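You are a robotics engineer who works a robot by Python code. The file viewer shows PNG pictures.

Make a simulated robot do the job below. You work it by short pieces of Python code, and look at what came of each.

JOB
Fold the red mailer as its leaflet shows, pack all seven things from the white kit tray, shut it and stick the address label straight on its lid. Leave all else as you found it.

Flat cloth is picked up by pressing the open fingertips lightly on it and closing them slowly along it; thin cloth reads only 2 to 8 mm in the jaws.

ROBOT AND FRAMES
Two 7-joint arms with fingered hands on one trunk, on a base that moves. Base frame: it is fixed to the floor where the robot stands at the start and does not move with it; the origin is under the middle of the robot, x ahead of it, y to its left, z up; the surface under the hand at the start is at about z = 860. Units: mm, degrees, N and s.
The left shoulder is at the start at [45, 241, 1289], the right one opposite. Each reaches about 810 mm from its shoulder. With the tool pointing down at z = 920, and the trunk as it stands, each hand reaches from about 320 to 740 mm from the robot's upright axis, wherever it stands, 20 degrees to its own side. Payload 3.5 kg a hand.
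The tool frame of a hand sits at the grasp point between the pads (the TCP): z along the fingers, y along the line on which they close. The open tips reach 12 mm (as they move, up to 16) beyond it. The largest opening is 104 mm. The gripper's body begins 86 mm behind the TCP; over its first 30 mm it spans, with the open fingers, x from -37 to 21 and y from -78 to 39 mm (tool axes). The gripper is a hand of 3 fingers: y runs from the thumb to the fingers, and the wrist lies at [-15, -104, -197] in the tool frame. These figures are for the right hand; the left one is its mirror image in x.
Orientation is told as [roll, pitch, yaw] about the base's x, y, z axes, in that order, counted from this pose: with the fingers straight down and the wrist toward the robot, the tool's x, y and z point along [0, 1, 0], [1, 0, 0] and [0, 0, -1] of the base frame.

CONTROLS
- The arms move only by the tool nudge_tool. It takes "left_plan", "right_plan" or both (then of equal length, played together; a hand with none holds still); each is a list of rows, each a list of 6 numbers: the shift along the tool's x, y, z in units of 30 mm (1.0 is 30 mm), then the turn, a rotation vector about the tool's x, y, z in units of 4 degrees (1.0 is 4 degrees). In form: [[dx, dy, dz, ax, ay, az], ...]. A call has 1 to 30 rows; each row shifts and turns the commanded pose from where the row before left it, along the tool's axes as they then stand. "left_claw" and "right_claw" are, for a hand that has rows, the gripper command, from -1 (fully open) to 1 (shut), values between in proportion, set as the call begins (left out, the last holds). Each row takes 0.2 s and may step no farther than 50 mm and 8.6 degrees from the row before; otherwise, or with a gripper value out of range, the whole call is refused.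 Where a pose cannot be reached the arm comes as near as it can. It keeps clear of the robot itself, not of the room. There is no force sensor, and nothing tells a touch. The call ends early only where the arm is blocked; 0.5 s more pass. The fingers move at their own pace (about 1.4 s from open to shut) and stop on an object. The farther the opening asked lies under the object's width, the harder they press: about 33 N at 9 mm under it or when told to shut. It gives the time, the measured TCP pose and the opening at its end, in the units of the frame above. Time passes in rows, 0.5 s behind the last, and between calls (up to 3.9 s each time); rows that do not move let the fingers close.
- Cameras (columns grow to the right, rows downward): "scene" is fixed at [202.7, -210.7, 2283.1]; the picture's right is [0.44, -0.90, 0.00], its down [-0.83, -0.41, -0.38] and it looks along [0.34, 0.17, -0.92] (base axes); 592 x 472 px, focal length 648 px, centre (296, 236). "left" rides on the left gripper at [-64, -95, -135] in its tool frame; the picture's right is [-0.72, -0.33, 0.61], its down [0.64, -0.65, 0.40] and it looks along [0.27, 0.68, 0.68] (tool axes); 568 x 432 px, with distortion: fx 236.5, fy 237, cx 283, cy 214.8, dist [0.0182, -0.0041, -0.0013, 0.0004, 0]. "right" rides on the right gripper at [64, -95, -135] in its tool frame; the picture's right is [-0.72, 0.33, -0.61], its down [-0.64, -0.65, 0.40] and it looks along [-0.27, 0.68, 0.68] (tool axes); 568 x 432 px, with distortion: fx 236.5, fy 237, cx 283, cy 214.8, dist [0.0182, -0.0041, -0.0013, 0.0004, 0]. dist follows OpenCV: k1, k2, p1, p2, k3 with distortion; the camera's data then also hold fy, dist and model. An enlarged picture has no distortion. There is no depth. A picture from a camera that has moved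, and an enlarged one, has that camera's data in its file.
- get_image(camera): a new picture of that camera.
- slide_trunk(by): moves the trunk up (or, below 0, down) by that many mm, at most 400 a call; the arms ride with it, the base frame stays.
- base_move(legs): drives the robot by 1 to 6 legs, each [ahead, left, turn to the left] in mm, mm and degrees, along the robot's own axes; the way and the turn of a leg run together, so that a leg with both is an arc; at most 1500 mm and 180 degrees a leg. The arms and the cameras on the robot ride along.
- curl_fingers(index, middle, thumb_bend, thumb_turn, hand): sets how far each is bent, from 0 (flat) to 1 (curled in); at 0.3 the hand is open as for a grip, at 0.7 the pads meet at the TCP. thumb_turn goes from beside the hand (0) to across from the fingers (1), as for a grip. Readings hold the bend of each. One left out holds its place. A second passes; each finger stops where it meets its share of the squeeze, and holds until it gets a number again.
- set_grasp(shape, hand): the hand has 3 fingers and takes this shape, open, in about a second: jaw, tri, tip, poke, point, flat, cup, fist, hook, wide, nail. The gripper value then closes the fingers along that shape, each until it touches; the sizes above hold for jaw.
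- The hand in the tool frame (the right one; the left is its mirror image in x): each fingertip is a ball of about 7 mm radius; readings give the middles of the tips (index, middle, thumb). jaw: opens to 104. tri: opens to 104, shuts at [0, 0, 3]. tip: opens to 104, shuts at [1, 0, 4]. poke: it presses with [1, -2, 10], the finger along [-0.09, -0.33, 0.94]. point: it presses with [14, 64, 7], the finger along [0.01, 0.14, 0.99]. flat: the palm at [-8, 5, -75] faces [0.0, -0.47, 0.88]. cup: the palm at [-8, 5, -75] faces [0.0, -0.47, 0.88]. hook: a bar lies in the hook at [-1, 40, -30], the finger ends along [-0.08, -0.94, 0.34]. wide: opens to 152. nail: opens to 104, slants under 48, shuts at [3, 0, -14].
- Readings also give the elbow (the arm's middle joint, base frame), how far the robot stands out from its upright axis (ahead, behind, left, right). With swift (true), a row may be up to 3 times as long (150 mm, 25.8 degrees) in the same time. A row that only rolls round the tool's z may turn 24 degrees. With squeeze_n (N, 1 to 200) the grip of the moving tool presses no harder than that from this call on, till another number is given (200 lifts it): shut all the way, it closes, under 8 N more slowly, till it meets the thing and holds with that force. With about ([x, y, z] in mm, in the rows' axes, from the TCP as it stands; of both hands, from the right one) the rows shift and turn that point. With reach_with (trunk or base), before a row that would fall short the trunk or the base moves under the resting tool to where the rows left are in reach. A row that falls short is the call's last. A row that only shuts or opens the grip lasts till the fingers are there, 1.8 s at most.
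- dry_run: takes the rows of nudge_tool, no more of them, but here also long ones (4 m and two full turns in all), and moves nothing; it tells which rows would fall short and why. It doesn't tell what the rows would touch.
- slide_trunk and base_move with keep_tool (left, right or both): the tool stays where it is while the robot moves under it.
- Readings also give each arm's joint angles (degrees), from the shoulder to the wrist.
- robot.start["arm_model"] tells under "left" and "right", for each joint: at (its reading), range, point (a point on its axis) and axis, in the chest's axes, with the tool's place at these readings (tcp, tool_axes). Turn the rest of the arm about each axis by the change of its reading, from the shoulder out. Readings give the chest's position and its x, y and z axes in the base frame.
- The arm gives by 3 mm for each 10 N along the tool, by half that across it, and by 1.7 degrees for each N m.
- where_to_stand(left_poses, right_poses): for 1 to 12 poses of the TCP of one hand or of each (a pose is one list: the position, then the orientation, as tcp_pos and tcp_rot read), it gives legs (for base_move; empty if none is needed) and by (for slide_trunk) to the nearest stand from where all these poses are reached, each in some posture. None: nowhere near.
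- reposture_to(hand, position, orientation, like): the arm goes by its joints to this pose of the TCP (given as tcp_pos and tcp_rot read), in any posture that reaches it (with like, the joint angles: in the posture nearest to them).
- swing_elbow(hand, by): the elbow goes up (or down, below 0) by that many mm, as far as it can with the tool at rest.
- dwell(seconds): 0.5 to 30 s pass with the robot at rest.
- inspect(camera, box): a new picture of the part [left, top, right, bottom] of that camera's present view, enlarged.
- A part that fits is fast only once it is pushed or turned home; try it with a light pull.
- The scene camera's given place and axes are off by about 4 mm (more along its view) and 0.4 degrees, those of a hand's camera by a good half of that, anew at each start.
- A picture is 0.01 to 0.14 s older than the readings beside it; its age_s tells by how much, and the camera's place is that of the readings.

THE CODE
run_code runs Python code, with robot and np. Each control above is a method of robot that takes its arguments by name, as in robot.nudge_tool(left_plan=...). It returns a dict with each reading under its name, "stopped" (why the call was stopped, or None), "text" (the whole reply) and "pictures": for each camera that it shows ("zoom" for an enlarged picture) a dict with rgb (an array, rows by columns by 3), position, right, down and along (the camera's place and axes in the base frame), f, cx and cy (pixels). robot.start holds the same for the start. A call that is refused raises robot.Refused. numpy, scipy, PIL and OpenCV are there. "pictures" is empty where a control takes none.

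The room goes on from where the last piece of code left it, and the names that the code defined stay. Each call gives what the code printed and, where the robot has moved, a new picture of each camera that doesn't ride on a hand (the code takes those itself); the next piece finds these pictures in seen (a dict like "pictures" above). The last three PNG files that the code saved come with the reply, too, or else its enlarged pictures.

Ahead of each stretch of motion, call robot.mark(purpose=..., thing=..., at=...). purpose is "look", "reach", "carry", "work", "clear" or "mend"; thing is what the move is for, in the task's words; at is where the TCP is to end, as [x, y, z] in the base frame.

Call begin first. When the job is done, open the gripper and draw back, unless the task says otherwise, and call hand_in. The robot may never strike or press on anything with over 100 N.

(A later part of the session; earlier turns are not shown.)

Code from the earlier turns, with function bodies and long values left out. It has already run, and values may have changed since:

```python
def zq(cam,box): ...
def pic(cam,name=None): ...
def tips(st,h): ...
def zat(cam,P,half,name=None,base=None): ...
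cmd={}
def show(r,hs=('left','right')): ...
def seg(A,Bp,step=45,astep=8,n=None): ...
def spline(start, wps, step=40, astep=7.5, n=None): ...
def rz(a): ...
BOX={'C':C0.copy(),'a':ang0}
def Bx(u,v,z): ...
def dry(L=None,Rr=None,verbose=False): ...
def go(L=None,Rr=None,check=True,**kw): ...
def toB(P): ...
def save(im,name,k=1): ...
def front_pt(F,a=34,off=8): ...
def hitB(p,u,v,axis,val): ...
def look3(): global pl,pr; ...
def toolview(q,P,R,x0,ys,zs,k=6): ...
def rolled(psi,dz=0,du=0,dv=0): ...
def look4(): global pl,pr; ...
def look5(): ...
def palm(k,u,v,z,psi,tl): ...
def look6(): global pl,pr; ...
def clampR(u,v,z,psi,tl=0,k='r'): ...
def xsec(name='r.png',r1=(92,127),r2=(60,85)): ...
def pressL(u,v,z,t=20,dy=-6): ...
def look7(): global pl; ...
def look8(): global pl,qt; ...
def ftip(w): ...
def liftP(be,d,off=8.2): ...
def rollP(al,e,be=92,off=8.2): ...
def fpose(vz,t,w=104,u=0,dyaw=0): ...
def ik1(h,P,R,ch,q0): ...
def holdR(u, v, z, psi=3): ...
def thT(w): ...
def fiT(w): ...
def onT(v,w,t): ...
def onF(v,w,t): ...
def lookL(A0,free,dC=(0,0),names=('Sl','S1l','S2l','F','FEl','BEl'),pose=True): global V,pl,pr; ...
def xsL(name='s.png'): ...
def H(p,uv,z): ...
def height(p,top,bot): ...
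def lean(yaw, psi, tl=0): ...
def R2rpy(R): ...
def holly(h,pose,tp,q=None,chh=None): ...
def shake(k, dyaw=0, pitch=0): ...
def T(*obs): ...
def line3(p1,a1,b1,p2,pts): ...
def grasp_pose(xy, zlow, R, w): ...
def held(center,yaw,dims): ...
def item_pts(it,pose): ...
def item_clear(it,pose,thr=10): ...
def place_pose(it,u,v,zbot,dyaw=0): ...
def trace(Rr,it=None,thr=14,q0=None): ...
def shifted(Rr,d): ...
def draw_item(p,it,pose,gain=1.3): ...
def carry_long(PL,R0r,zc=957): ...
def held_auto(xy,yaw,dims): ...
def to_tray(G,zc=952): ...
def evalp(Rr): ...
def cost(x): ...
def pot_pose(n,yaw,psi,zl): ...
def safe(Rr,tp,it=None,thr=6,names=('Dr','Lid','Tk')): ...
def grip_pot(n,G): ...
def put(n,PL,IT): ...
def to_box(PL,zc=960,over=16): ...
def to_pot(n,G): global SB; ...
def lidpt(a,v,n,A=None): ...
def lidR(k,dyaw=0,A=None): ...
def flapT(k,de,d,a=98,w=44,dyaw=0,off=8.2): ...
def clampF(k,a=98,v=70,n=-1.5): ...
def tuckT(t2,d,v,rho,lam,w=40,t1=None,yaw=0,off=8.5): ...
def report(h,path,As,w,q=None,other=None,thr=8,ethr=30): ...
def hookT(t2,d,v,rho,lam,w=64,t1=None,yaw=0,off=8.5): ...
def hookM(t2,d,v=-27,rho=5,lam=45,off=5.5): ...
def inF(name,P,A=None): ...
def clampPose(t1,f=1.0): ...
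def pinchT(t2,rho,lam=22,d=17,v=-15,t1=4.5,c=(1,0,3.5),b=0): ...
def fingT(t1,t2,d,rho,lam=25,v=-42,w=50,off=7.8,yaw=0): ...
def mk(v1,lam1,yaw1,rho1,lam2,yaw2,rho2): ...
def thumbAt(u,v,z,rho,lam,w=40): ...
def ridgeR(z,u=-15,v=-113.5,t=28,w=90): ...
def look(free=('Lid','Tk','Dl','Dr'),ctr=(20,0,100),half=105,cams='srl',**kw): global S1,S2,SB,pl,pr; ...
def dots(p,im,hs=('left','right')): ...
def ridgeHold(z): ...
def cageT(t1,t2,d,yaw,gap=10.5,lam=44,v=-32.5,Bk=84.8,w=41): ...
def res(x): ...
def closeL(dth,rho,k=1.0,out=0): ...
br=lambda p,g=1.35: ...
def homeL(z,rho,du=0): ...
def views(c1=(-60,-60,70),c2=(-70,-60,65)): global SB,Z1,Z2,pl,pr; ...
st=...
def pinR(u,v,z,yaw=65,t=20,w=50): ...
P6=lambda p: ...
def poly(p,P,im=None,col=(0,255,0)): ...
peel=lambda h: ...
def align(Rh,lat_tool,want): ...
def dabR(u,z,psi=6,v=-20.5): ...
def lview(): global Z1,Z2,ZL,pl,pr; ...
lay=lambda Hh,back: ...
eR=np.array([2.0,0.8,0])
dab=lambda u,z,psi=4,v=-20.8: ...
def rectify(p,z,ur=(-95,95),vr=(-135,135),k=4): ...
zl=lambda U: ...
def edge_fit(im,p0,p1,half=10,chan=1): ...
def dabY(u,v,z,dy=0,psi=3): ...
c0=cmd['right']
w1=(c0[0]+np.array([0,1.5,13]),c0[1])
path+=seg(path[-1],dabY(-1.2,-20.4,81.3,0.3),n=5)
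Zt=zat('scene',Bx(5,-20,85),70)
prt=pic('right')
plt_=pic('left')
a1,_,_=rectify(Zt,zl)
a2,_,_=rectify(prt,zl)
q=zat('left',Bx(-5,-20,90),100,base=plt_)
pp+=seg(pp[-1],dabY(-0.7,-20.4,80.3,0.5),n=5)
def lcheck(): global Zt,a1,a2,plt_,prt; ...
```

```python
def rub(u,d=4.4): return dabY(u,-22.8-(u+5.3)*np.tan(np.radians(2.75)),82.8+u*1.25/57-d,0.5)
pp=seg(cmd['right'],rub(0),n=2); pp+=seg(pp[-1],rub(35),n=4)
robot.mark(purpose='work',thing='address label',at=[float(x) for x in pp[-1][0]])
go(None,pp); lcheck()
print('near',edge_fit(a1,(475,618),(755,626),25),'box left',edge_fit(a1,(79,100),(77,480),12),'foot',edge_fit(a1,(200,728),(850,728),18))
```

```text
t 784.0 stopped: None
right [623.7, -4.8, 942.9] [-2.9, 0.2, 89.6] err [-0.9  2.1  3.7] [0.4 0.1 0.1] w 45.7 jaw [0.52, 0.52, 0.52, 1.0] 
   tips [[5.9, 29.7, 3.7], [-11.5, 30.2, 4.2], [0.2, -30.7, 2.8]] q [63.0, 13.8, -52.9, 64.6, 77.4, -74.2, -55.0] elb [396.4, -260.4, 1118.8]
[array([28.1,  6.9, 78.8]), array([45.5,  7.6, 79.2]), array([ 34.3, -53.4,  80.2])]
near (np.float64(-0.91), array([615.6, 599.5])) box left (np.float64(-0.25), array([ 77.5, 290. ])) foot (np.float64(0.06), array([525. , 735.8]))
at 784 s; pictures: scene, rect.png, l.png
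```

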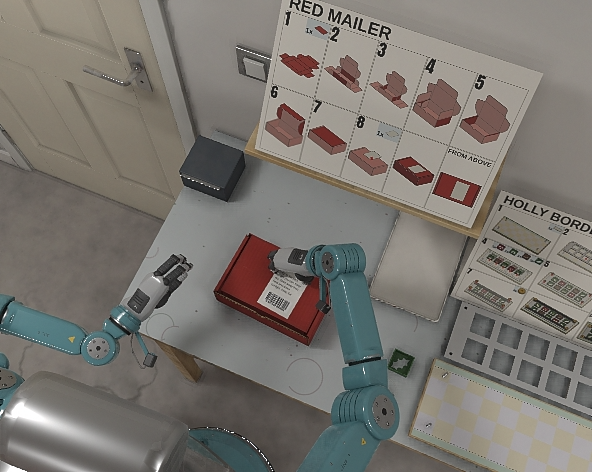

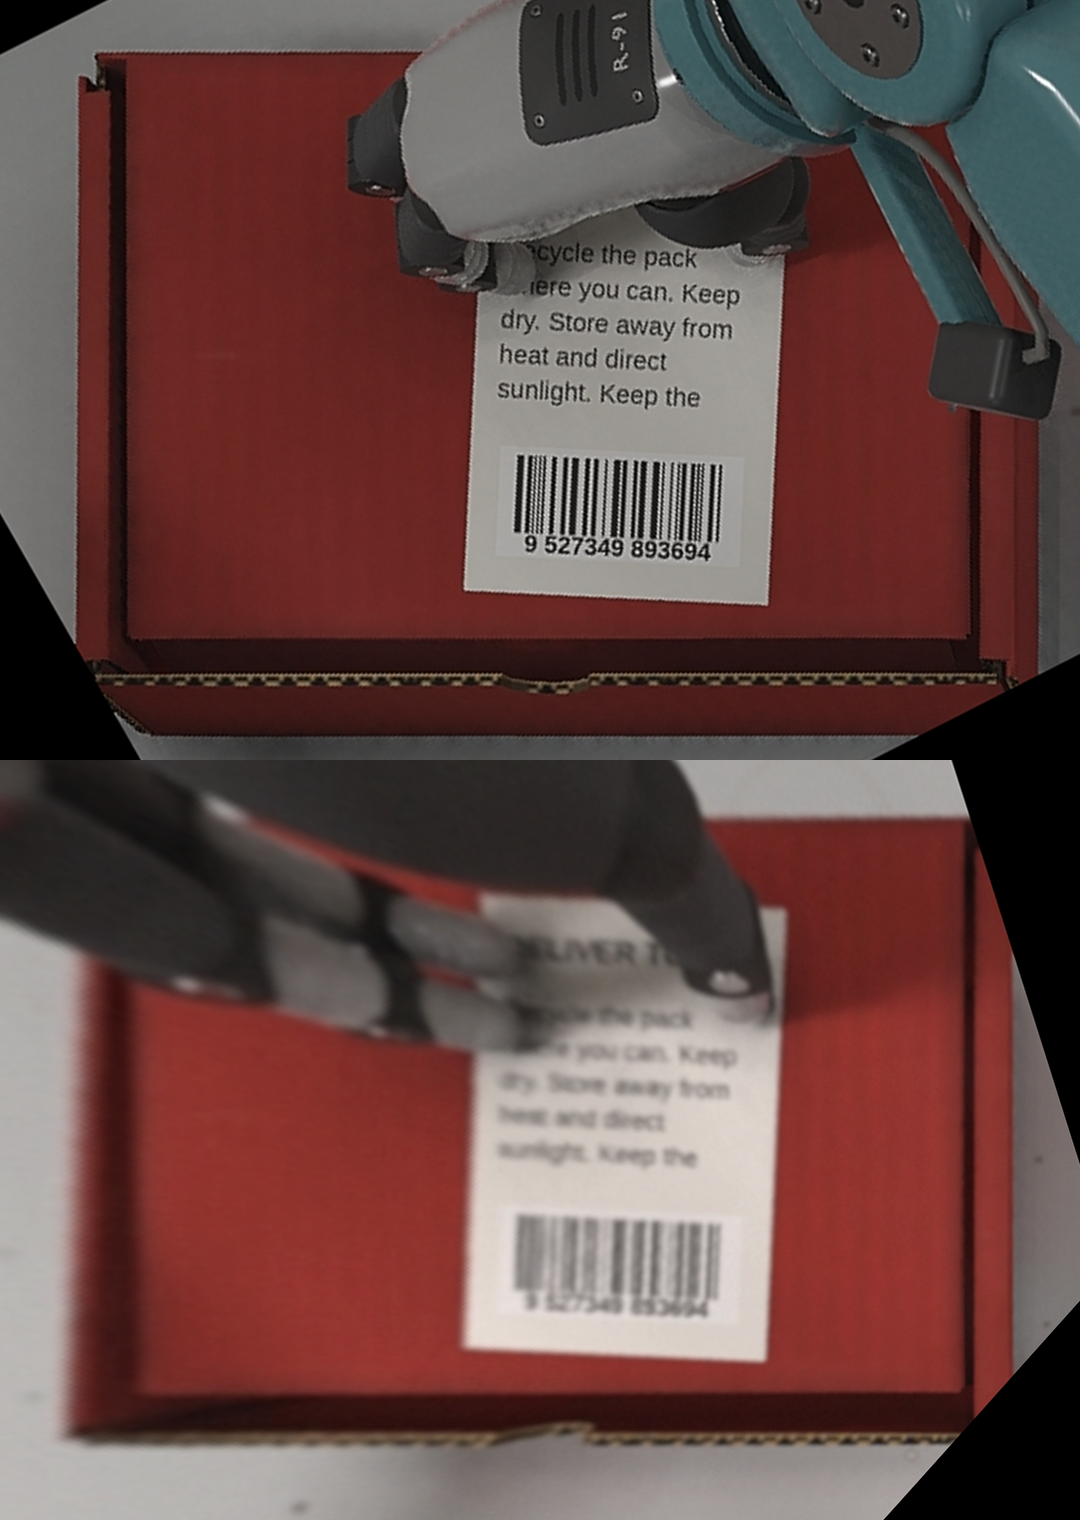

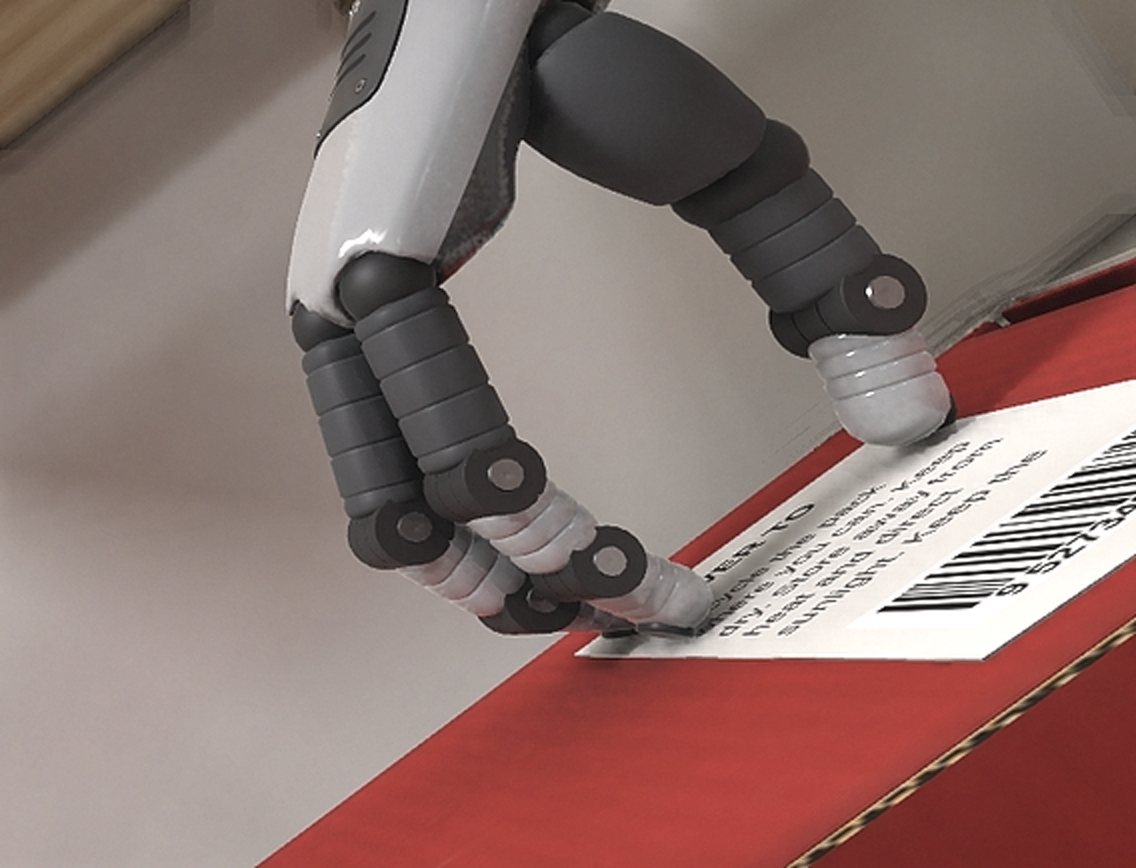

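```python
pp=seg(cmd['right'],rub(5),n=4)
robot.mark(purpose='work',thing='address label',at=[float(x) for x in pp[-1][0]])
go(None,pp); lcheck()
print('near',edge_fit(a1,(475,618),(755,626),18),'box left',edge_fit(a1,(79,100),(77,480),12),'foot',edge_fit(a1,(200,728),(850,728),18))
```

```text
t 785.3 stopped: None
right [596.4, -3.6, 942.2] [-3.5, 0.3, 89.1] err [1.8 1.3 3.7] [ 0.3 -0.5 -0.4] w 46.2 jaw [0.53, 0.52, 0.53, 1.0] 
   tips [[6.4, 30.1, 2.6], [-11.5, 30.2, 4.2], [0.2, -30.7, 2.8]] q [59.4, 17.7, -53.4, 75.9, 75.1, -73.6, -48.2] elb [383.8, -280.1, 1103.5]
[array([ 0.5,  8.1, 79.1]), array([18.5,  8.2, 78.6]), array([  6.8, -52.7,  79.6])]
near (np.float64(-0.42), array([614.6, 637.5])) box left (np.float64(-0.27), array([ 77.5, 290. ])) foot (np.float64(0.06), array([525. , 735.8]))
at 785 s; pictures: scene, rect.png, l.png
```

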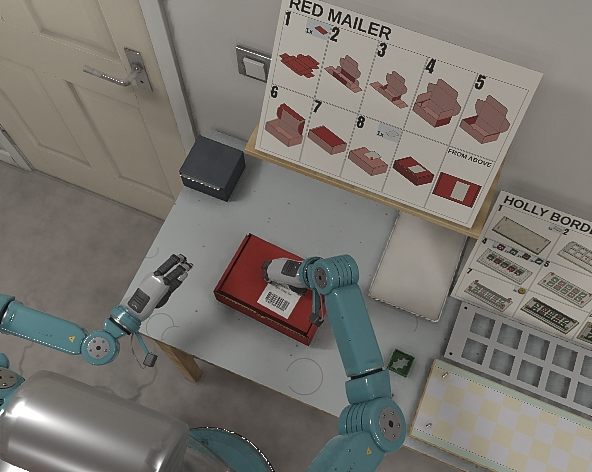

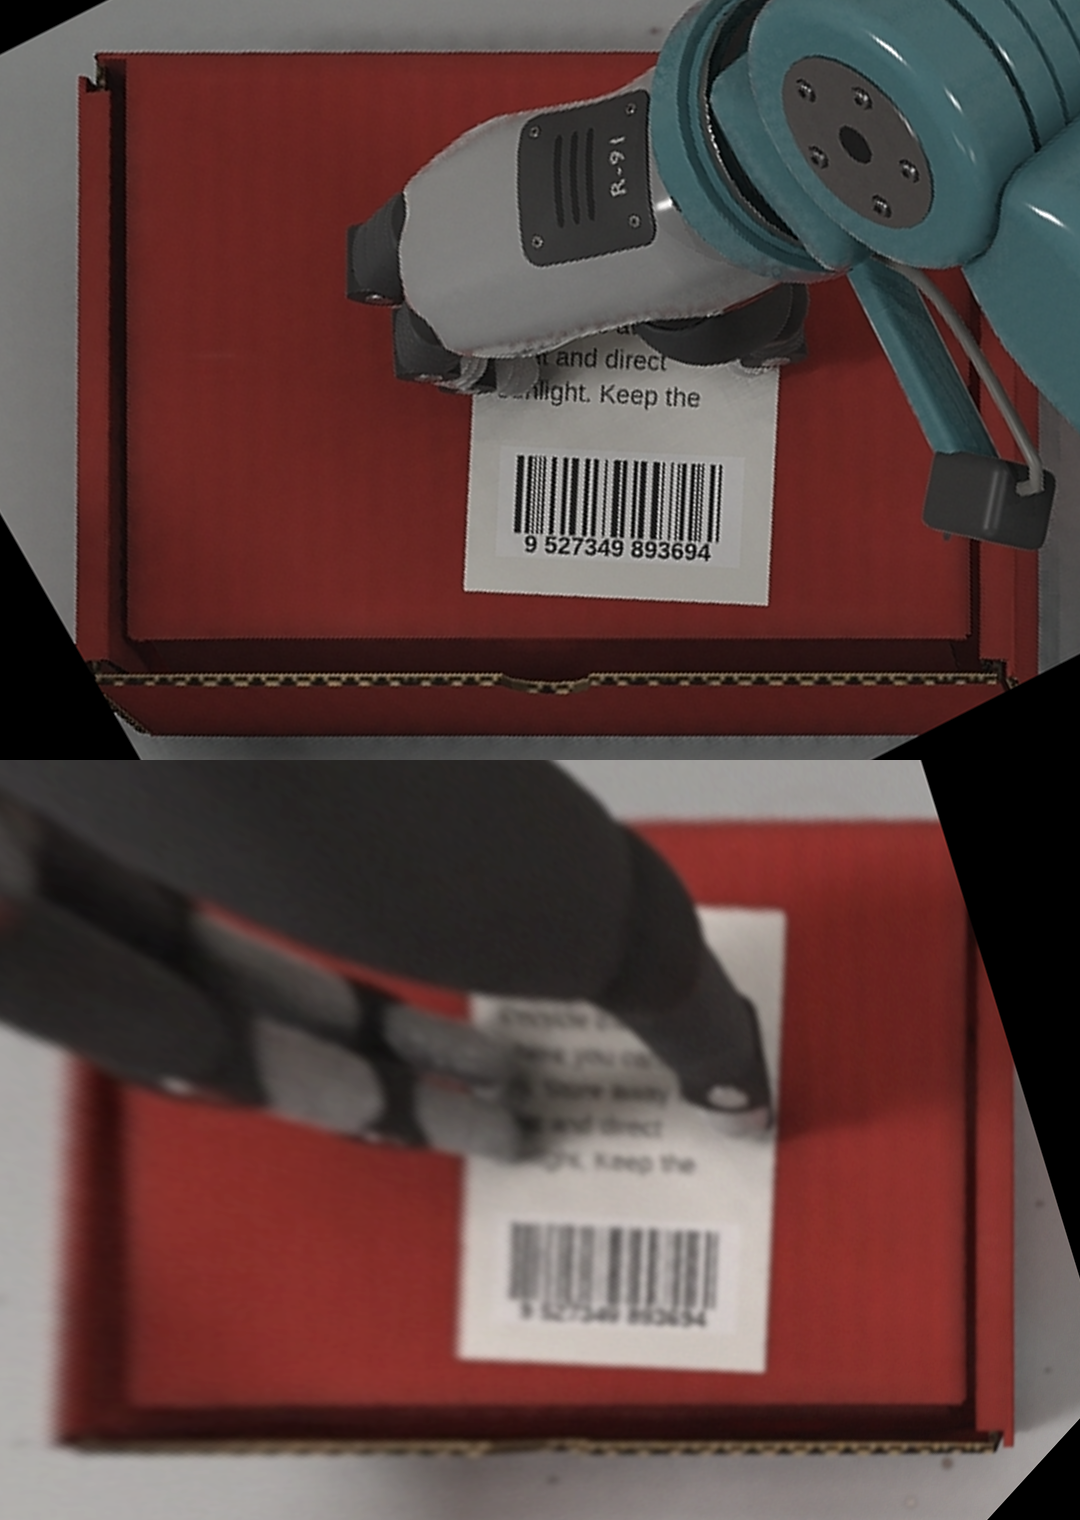

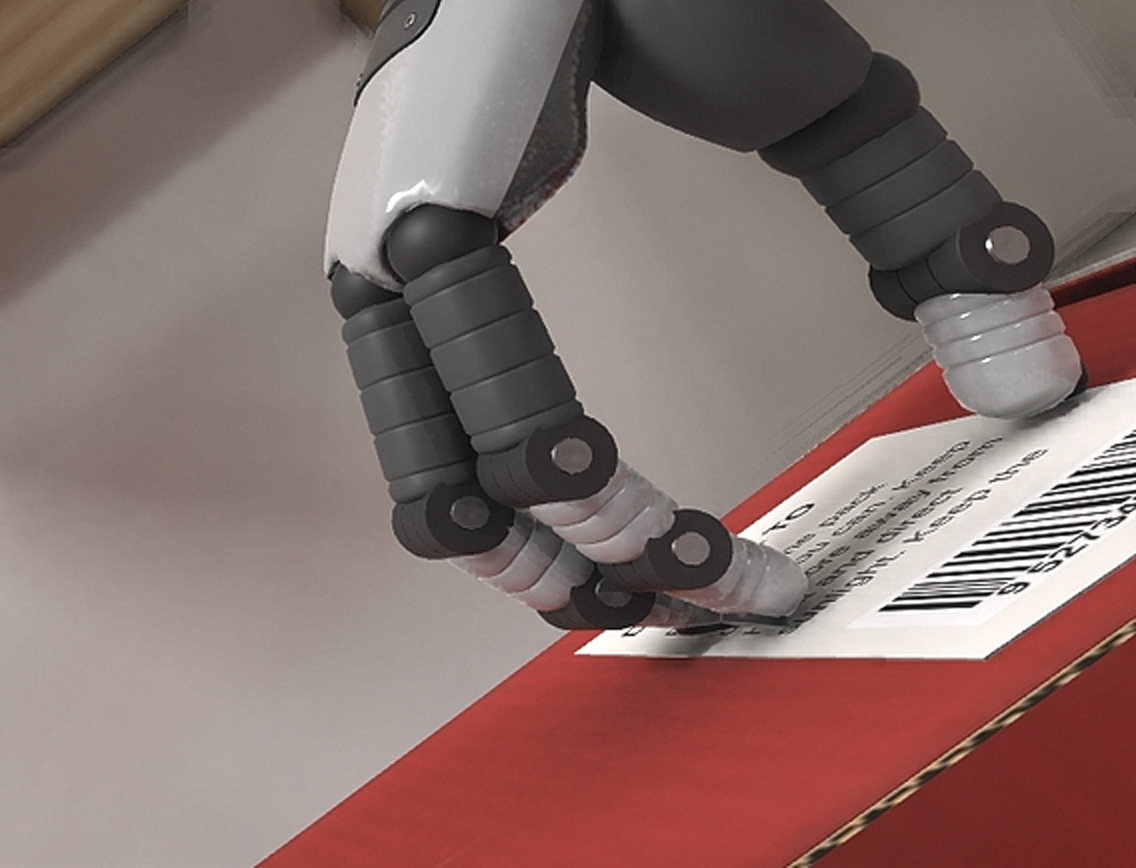

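```python
from scipy.spatial.transform import Rotation as Rot
eu=np.array([np.cos(np.radians(BOX['a'])),np.sin(np.radians(BOX['a'])),0]); ev=np.cross([0,0,1],eu)
P0,R0=cmd['right']; tt=np.array([0.2,-30.7,2.8]); th=P0+R0@tt
def thumb_pose(du,dz,tilt,dv=0):
    R=Rot.from_rotvec(eu*np.radians(tilt)).as_matrix()@R0
    return (th+eu*du+ev*dv+np.array([0,0,dz])-R@tt,R)
pp=[thumb_pose(0,-0.7,3),thumb_pose(0,-1.5,6)]; pp+=seg(pp[-1],thumb_pose(-13,-1.7,6),n=4)
robot.mark(purpose='mend',thing='lid of the red mailer',at=[float(x) for x in pp[-1][0]])
go(None,pp); lcheck()
print('box left',edge_fit(a1,(79,100),(77,480),12),'foot',edge_fit(a1,(200,735),(850,735),18))
```

```text
t 787.1 stopped: None
right [585.1, -4.0, 944.2] [-3.6, -4.8, 89.5] err [3.5 1.1 4.2] [ -3.9 -11.2  88.8] w 46.3 jaw [0.52, 0.52, 0.51, 1.0] 
   tips [[5.7, 30.6, 4.0], [-11.5, 30.2, 4.2], [-1.3, -31.8, 2.8]] q [55.6, 20.6, -50.6, 80.6, 77.9, -71.5, -49.6] elb [366.7, -293.2, 1090.9]
[array([-34.7, -27.4,  77.3]), array([-34.4, -10.4,  79.4]), array([ 27.4, -21.1,  83.9])]
box left (np.float64(-0.26), array([ 77.5, 290. ])) foot (np.float64(0.06), array([525. , 735.8]))
at 787 s; pictures: scene, rect.png, l.png
```

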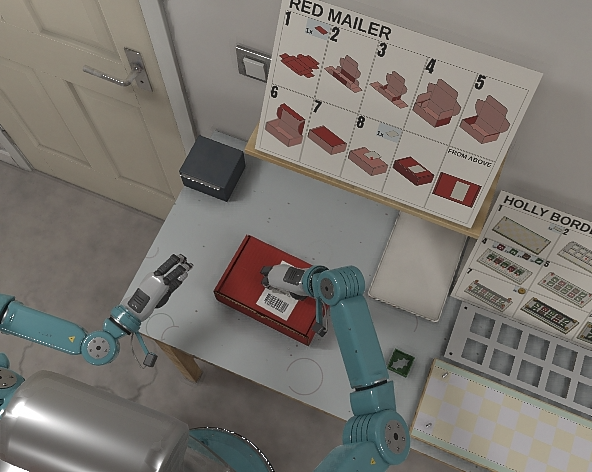

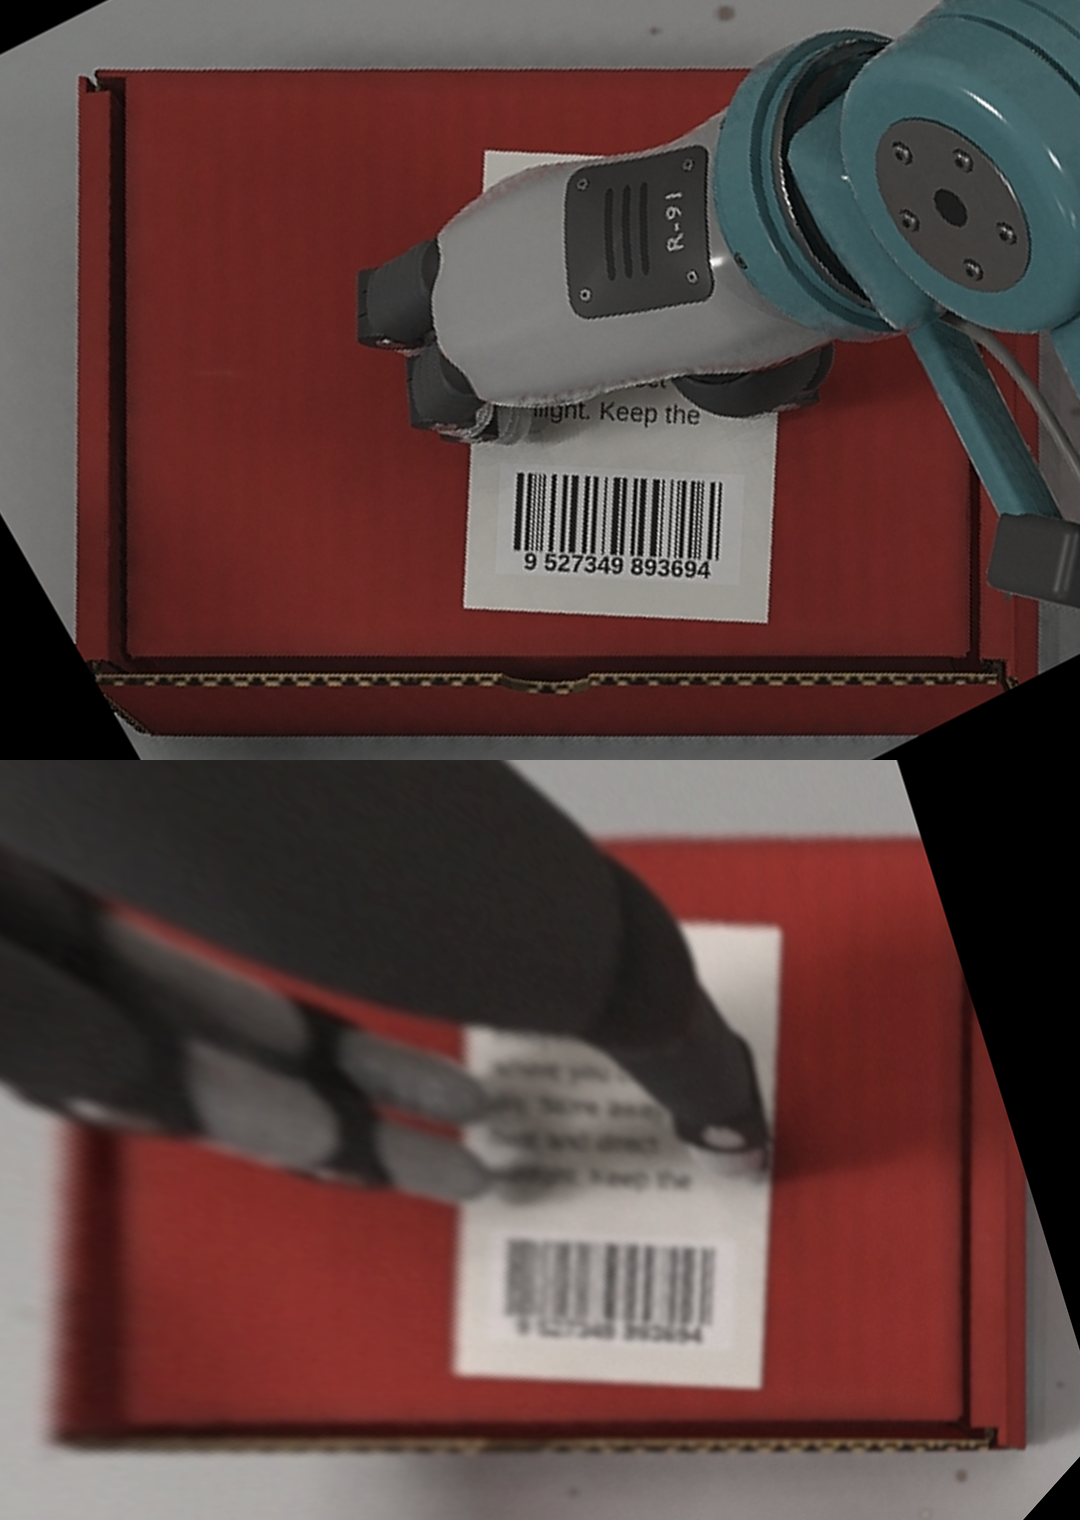

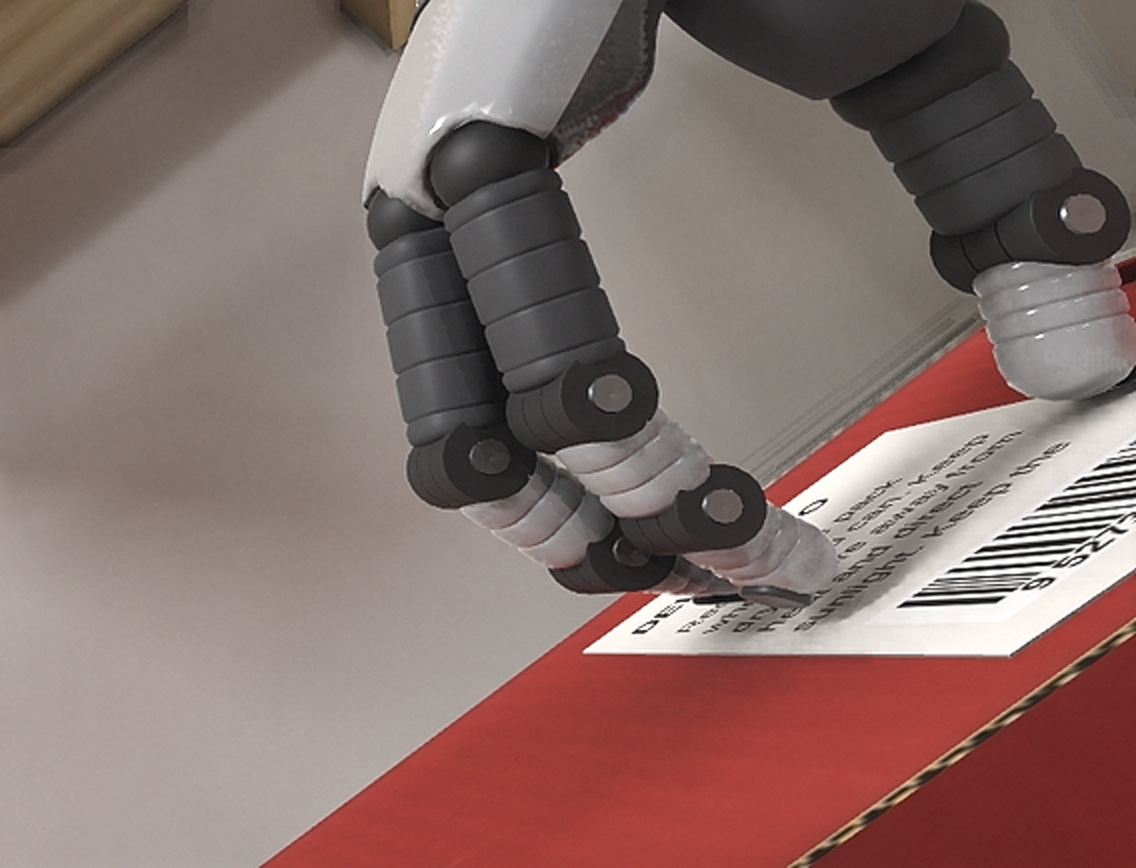

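```python
Rthumb0=R0.copy(); R0=np.array([[0,1,0],[1,0,0],[0,0,-1.]])
def thumb_pose(du,dz,tilt,dv=0):
    R=Rot.from_rotvec(eu*np.radians(tilt)).as_matrix()@Rthumb0
    return (th+eu*du+ev*dv+np.array([0,0,dz])-R@tt,R)
show(st,['right']); print([toB(t+eR).round(1) for t in tips(st,'right')])
pp=seg(cmd['right'],thumb_pose(-20,-2.2,6),n=3)
robot.mark(purpose='mend',thing='lid of the red mailer',at=[float(x) for x in pp[-1][0]])
go(None,pp); lcheck()
print('box left',edge_fit(a1,(79,100),(77,480),12),'foot',edge_fit(a1,(200,735),(850,735),18),'back',edge_fit(a1,(140,78),(600,78),18))
```

```text
t 787.1 stopped: None
right [585.1, -4.0, 944.2] [-3.6, -4.8, 89.5] err [3.5 1.1 4.2] [-0.6 -0.5 -0.1] w 46.3 jaw [0.52, 0.52, 0.51, 1.0] 
   tips [[5.7, 30.6, 4.0], [-11.5, 30.2, 4.2], [-1.3, -31.8, 2.8]] q [55.6, 20.6, -50.6, 80.6, 77.9, -71.5, -49.6] elb [366.7, -293.2, 1090.9]
[array([-10.2,   8.3,  82.4]), array([ 7. ,  7.9, 83.3]), array([ -2.8, -54. ,  78.8])]
t 788.2 stopped: None
right [577.7, -4.2, 945.6] [-3.6, -4.8, 89.5] err [3.1 0.8 6.1] [-0.6 -0.5 -0.1] w 45.7 jaw [0.52, 0.52, 0.53, 1.0] 
   tips [[5.7, 30.6, 4.0], [-11.5, 30.2, 4.2], [0.2, -31.6, 3.2]] q [54.9, 21.3, -50.7, 82.8, 77.4, -71.5, -48.3] elb [366.7, -296.7, 1090.2]
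[array([-17.6,   7.9,  83.8]), array([-0.4,  7.6, 84.7]), array([-11.7, -54.1,  79.8])]
box left (np.float64(-0.26), array([ 77.6, 290. ])) foot (np.float64(0.06), array([525. , 735.9])) back (np.float64(0.08), array([370. ,  83.8]))
at 788 s; pictures: scene, rect.png, l.png
```

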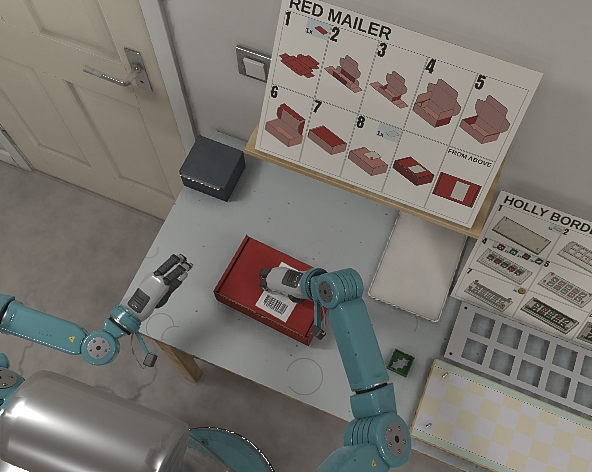

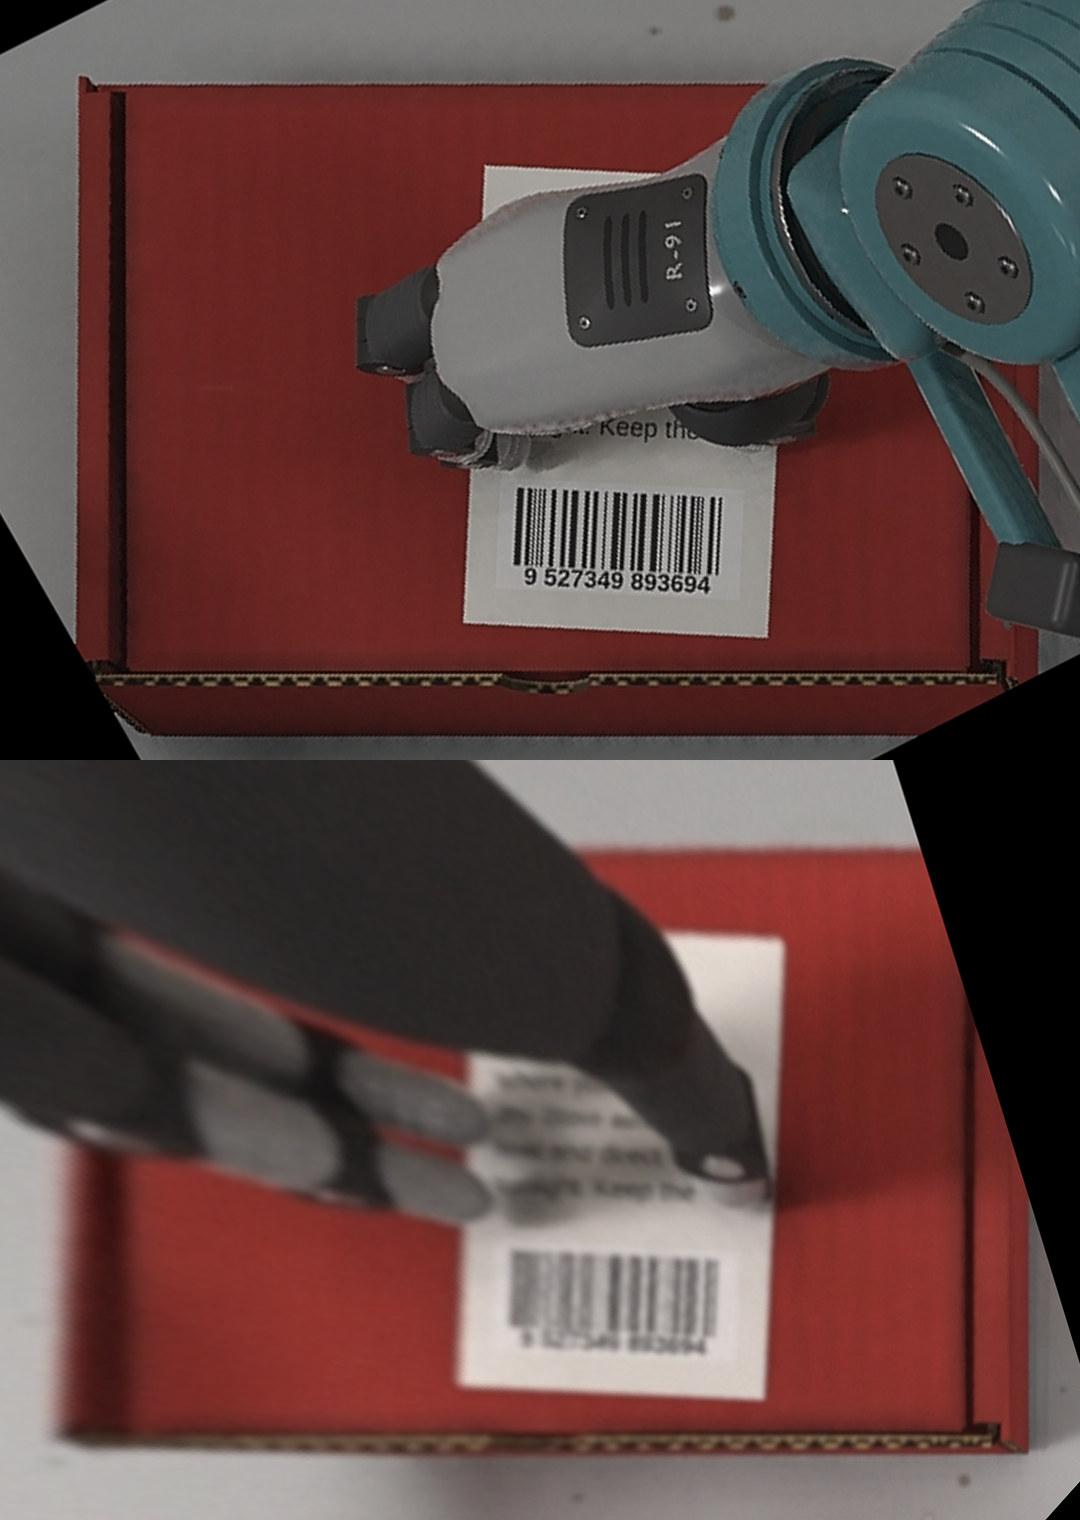

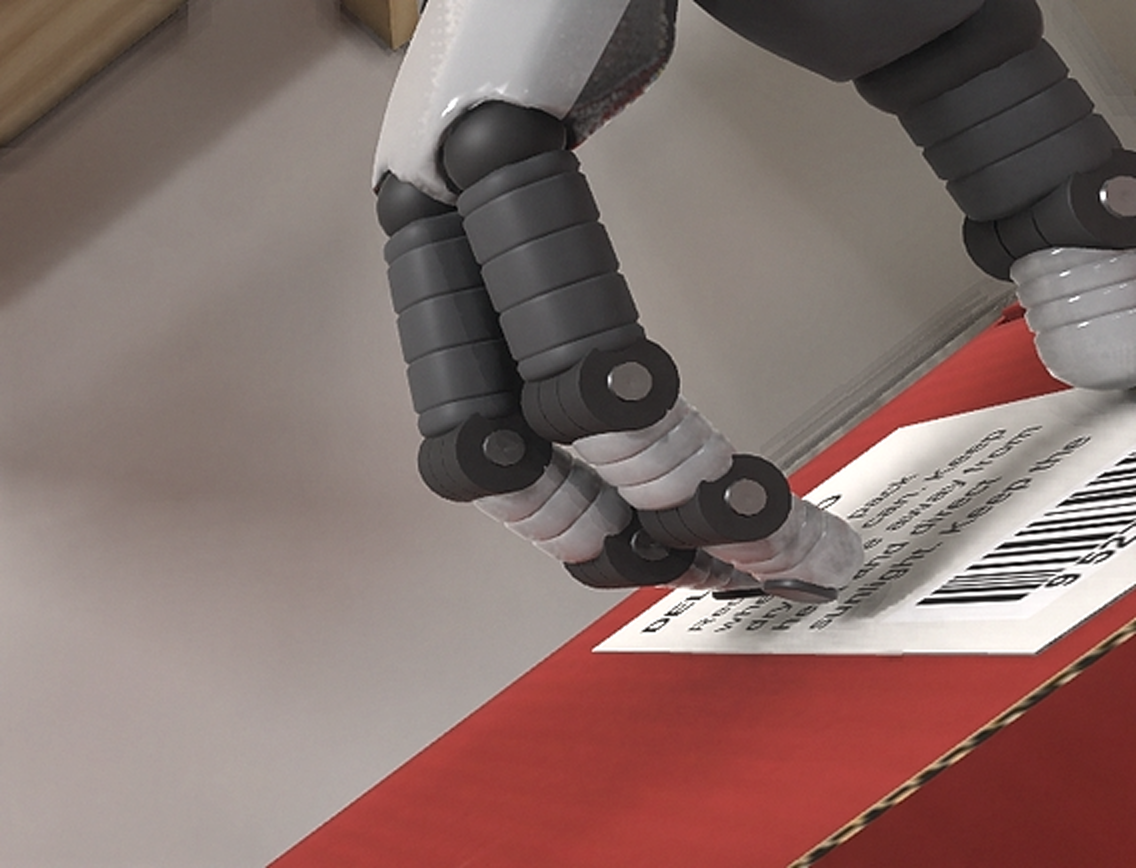

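```python
pp=seg(cmd['right'],rub(-22,4.6),n=2); pp+=seg(pp[-1],rub(-49,4.6),n=4)
robot.mark(purpose='work',thing='address label',at=[float(x) for x in pp[-1][0]])
go(None,pp); lcheck()
print('box left',edge_fit(a1,(79,100),(77,480),12),'foot',edge_fit(a1,(200,735),(650,735),18),'back',edge_fit(a1,(140,82),(600,82),18),'far',edge_fit(a1,(495,166),(700,176),12))
```

```text
t 789.7 stopped: None
right [544.0, -0.9, 941.6] [-3.3, 0.2, 89.2] err [3.3 0.5 4.5] [ 0.4 -0.3 -0.3] w 46.2 jaw [0.53, 0.52, 0.52, 1.0] 
   tips [[6.1, 28.6, 4.2], [-11.5, 30.2, 4.2], [0.2, -31.6, 3.2]] q [53.8, 22.8, -54.0, 92.1, 71.6, -73.7, -38.6] elb [362.7, -307.7, 1083.6]
[array([-51.6,   8.4,  77. ]), array([-34. ,  10.1,  78. ]), array([-45.6, -51.8,  78.5])]
box left (np.float64(-0.26), array([ 77.5, 290. ])) foot (np.float64(0.05), array([425. , 736.1])) back (np.float64(0.08), array([370. ,  83.8])) far (np.float64(-2.77), array([597.5, 170.4]))
at 790 s; pictures: scene, rect.png, l.png
```

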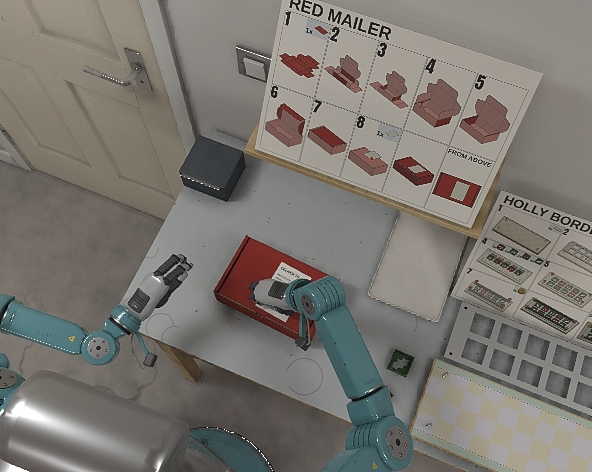

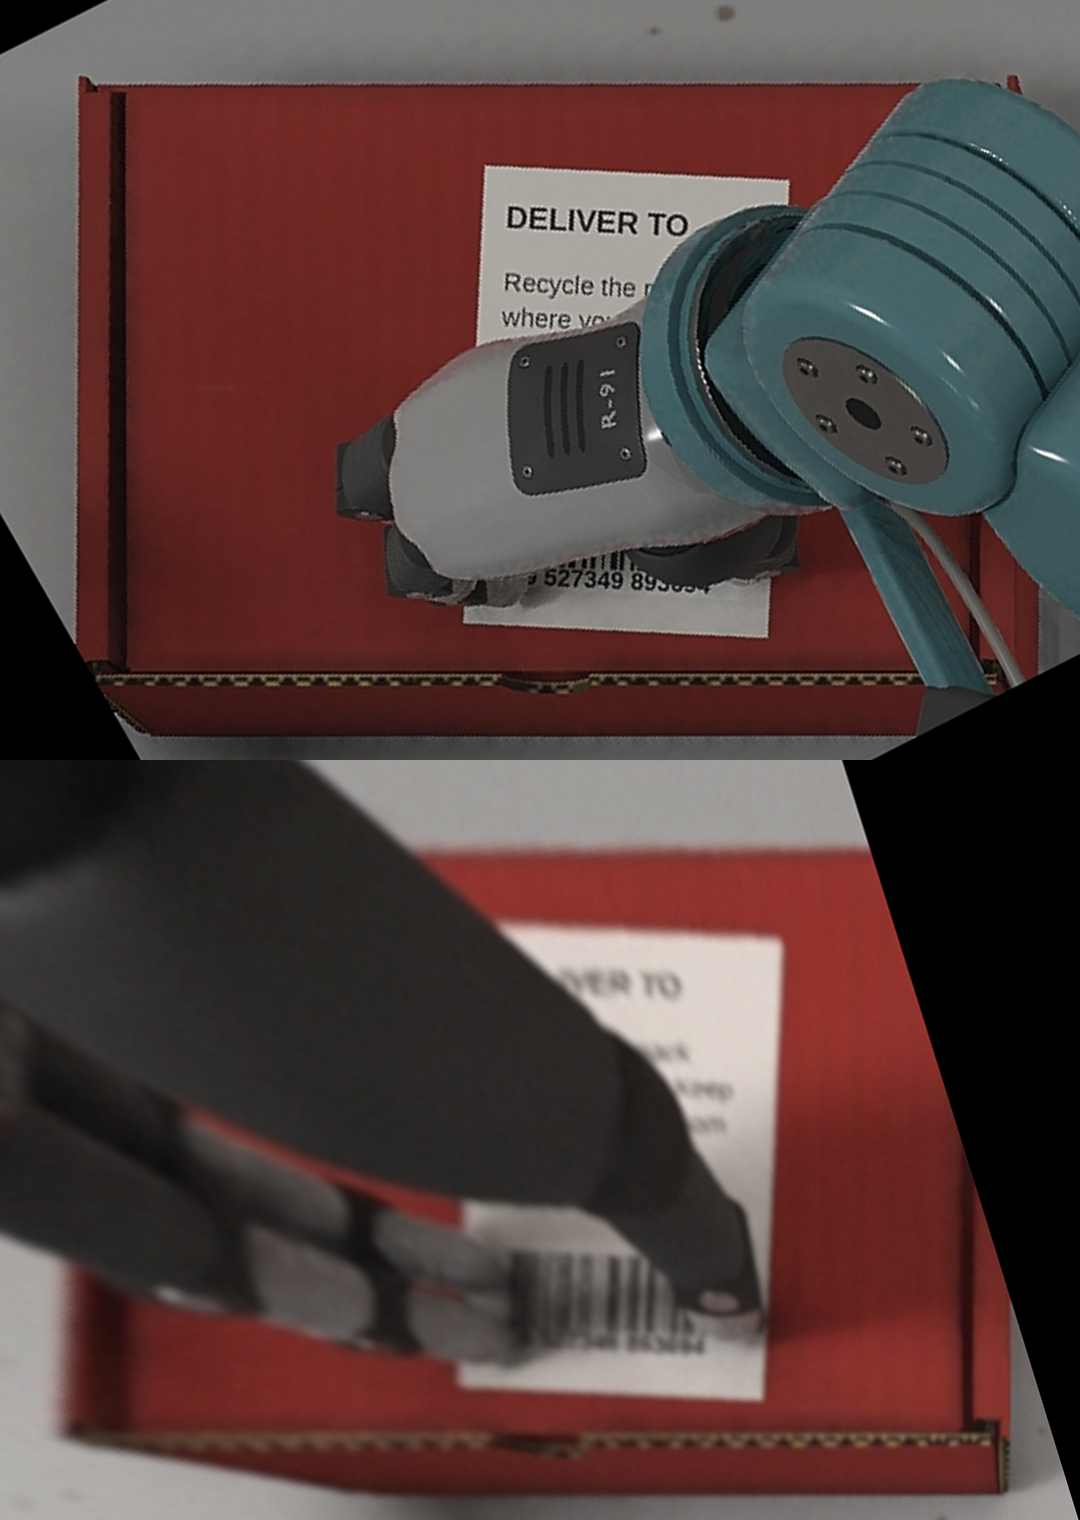

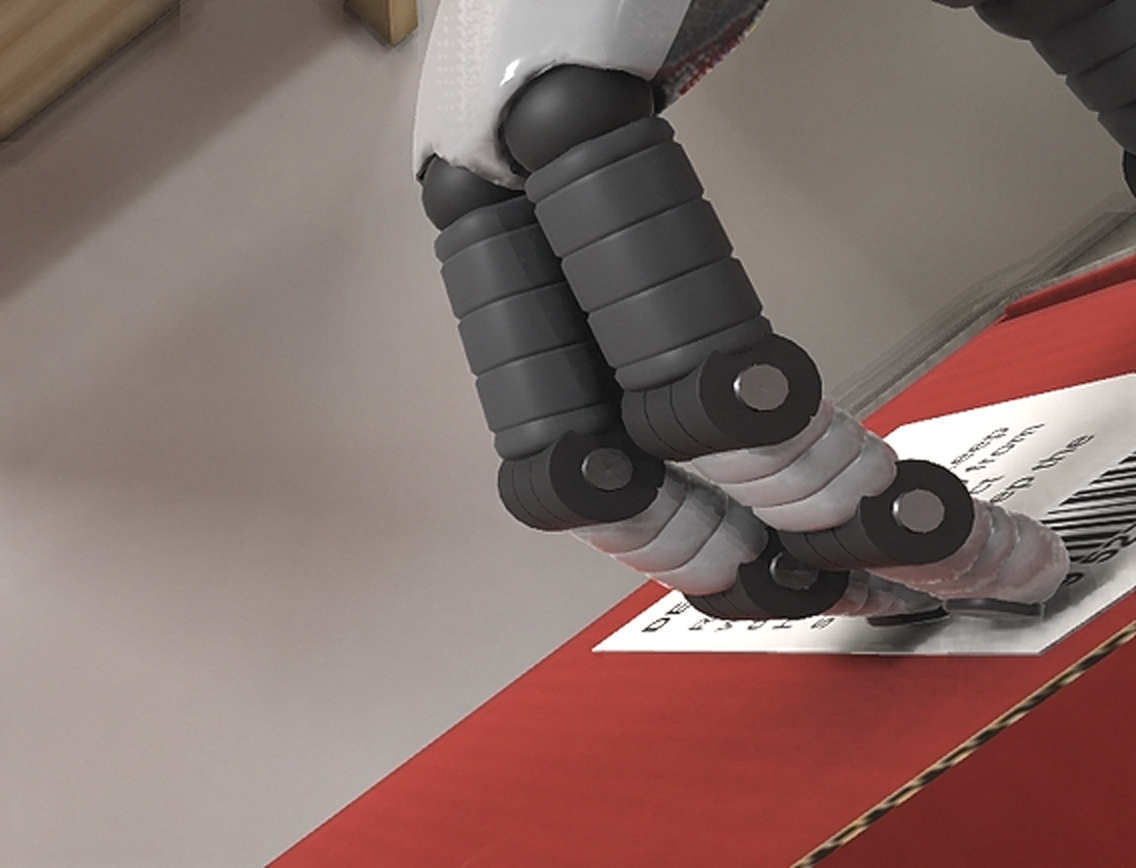

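```python
c0=cmd['right']
l1=(c0[0]+np.array([0,0,8.]),c0[1]); l2=(c0[0]+np.array([-2,0,24.]),c0[1])
endR=(np.array([505,-135,1045.]),rz(-22)@c0[1])
pp=[l1,l2]+spline(l2,[(c0[0]+np.array([-10,-25,70.]),rz(-5)@c0[1]),endR],step=32)
LL=[cmd['left']]*len(pp)
print(len(pp),dry(LL,pp,verbose=True))
robot.mark(purpose='clear',thing='red mailer',at=[float(x) for x in endR[0]])
go(LL,pp,lc=-1,rc=-1)
ZA=zq('scene',[195,225,335,360]); a1,_,_=rectify(ZA,zl); save(np.clip(a1*1.25,0,255).astype(np.uint8),'rect.png')
plt_=pic('left'); prt=pic('right')
save(br(zat('left',Bx(0,0,50),190,base=plt_),1.2),'l.png',2); save(br(zat('right',Bx(0,0,50),170,base=prt),1.2),'r.png',2)
print('box left',edge_fit(a1,(79,100),(77,480),12),'foot',edge_fit(a1,(200,735),(650,735),18),'back',edge_fit(a1,(140,82),(600,82),18),'far',edge_fit(a1,(495,166),(700,176),12))
```

```text
DRY: every row is in reach
left fingertips at the last pose, as now bent (base frame): [[522.0, 181.0, 1027.0], [525.0, 198.0, 1028.0], [506.0, 191.0, 1002.0]]
right fingertips at the last pose, as now bent (base frame): [[512.0, -105.0, 1040.0], [528.0, -111.0, 1041.0], [494.0, -163.0, 1042.0]]
8 True
t 792.4 stopped: None
left [512.0, 188.3, 1017.1] [-0.5, -57.9, -11.6] err [ 0.  -1.7  2.1] [-0.2  0.2 -0. ] w 96.5 jaw [0.3, 0.3, 0.34, 0.98] 
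   tips [[-6.4, 57.8, 2.8], [11.6, 58.6, 4.7], [-0.3, -59.2, 1.5]] q [41.2, 58.2, -89.8, 133.6, -62.4, -70.5, 104.5] elb [237.6, 512.0, 1111.8]
right [505.1, -133.5, 1044.9] [-3.2, 0.8, 67.7] err [ 0.1  1.5 -0.1] [-0.3 -0.1  0.2] w 98.7 jaw [0.3, 0.3, 0.34, 0.98] 
   tips [[5.9, 57.8, 3.1], [-11.4, 58.9, 4.0], [-0.3, -59.6, 1.6]] q [52.1, 48.8, -39.7, 120.5, 77.4, -79.5, -12.4] elb [303.5, -425.8, 1133.8]
box left (np.float64(-0.27), array([ 77.2, 290. ])) foot (np.float64(0.12), array([425. , 735.8])) back (np.float64(0.09), array([370. ,  83.6])) far (np.float64(-2.75), array([597.5, 170.1]))
at 798 s; pictures: scene, rect.png, l.png, r.png
```

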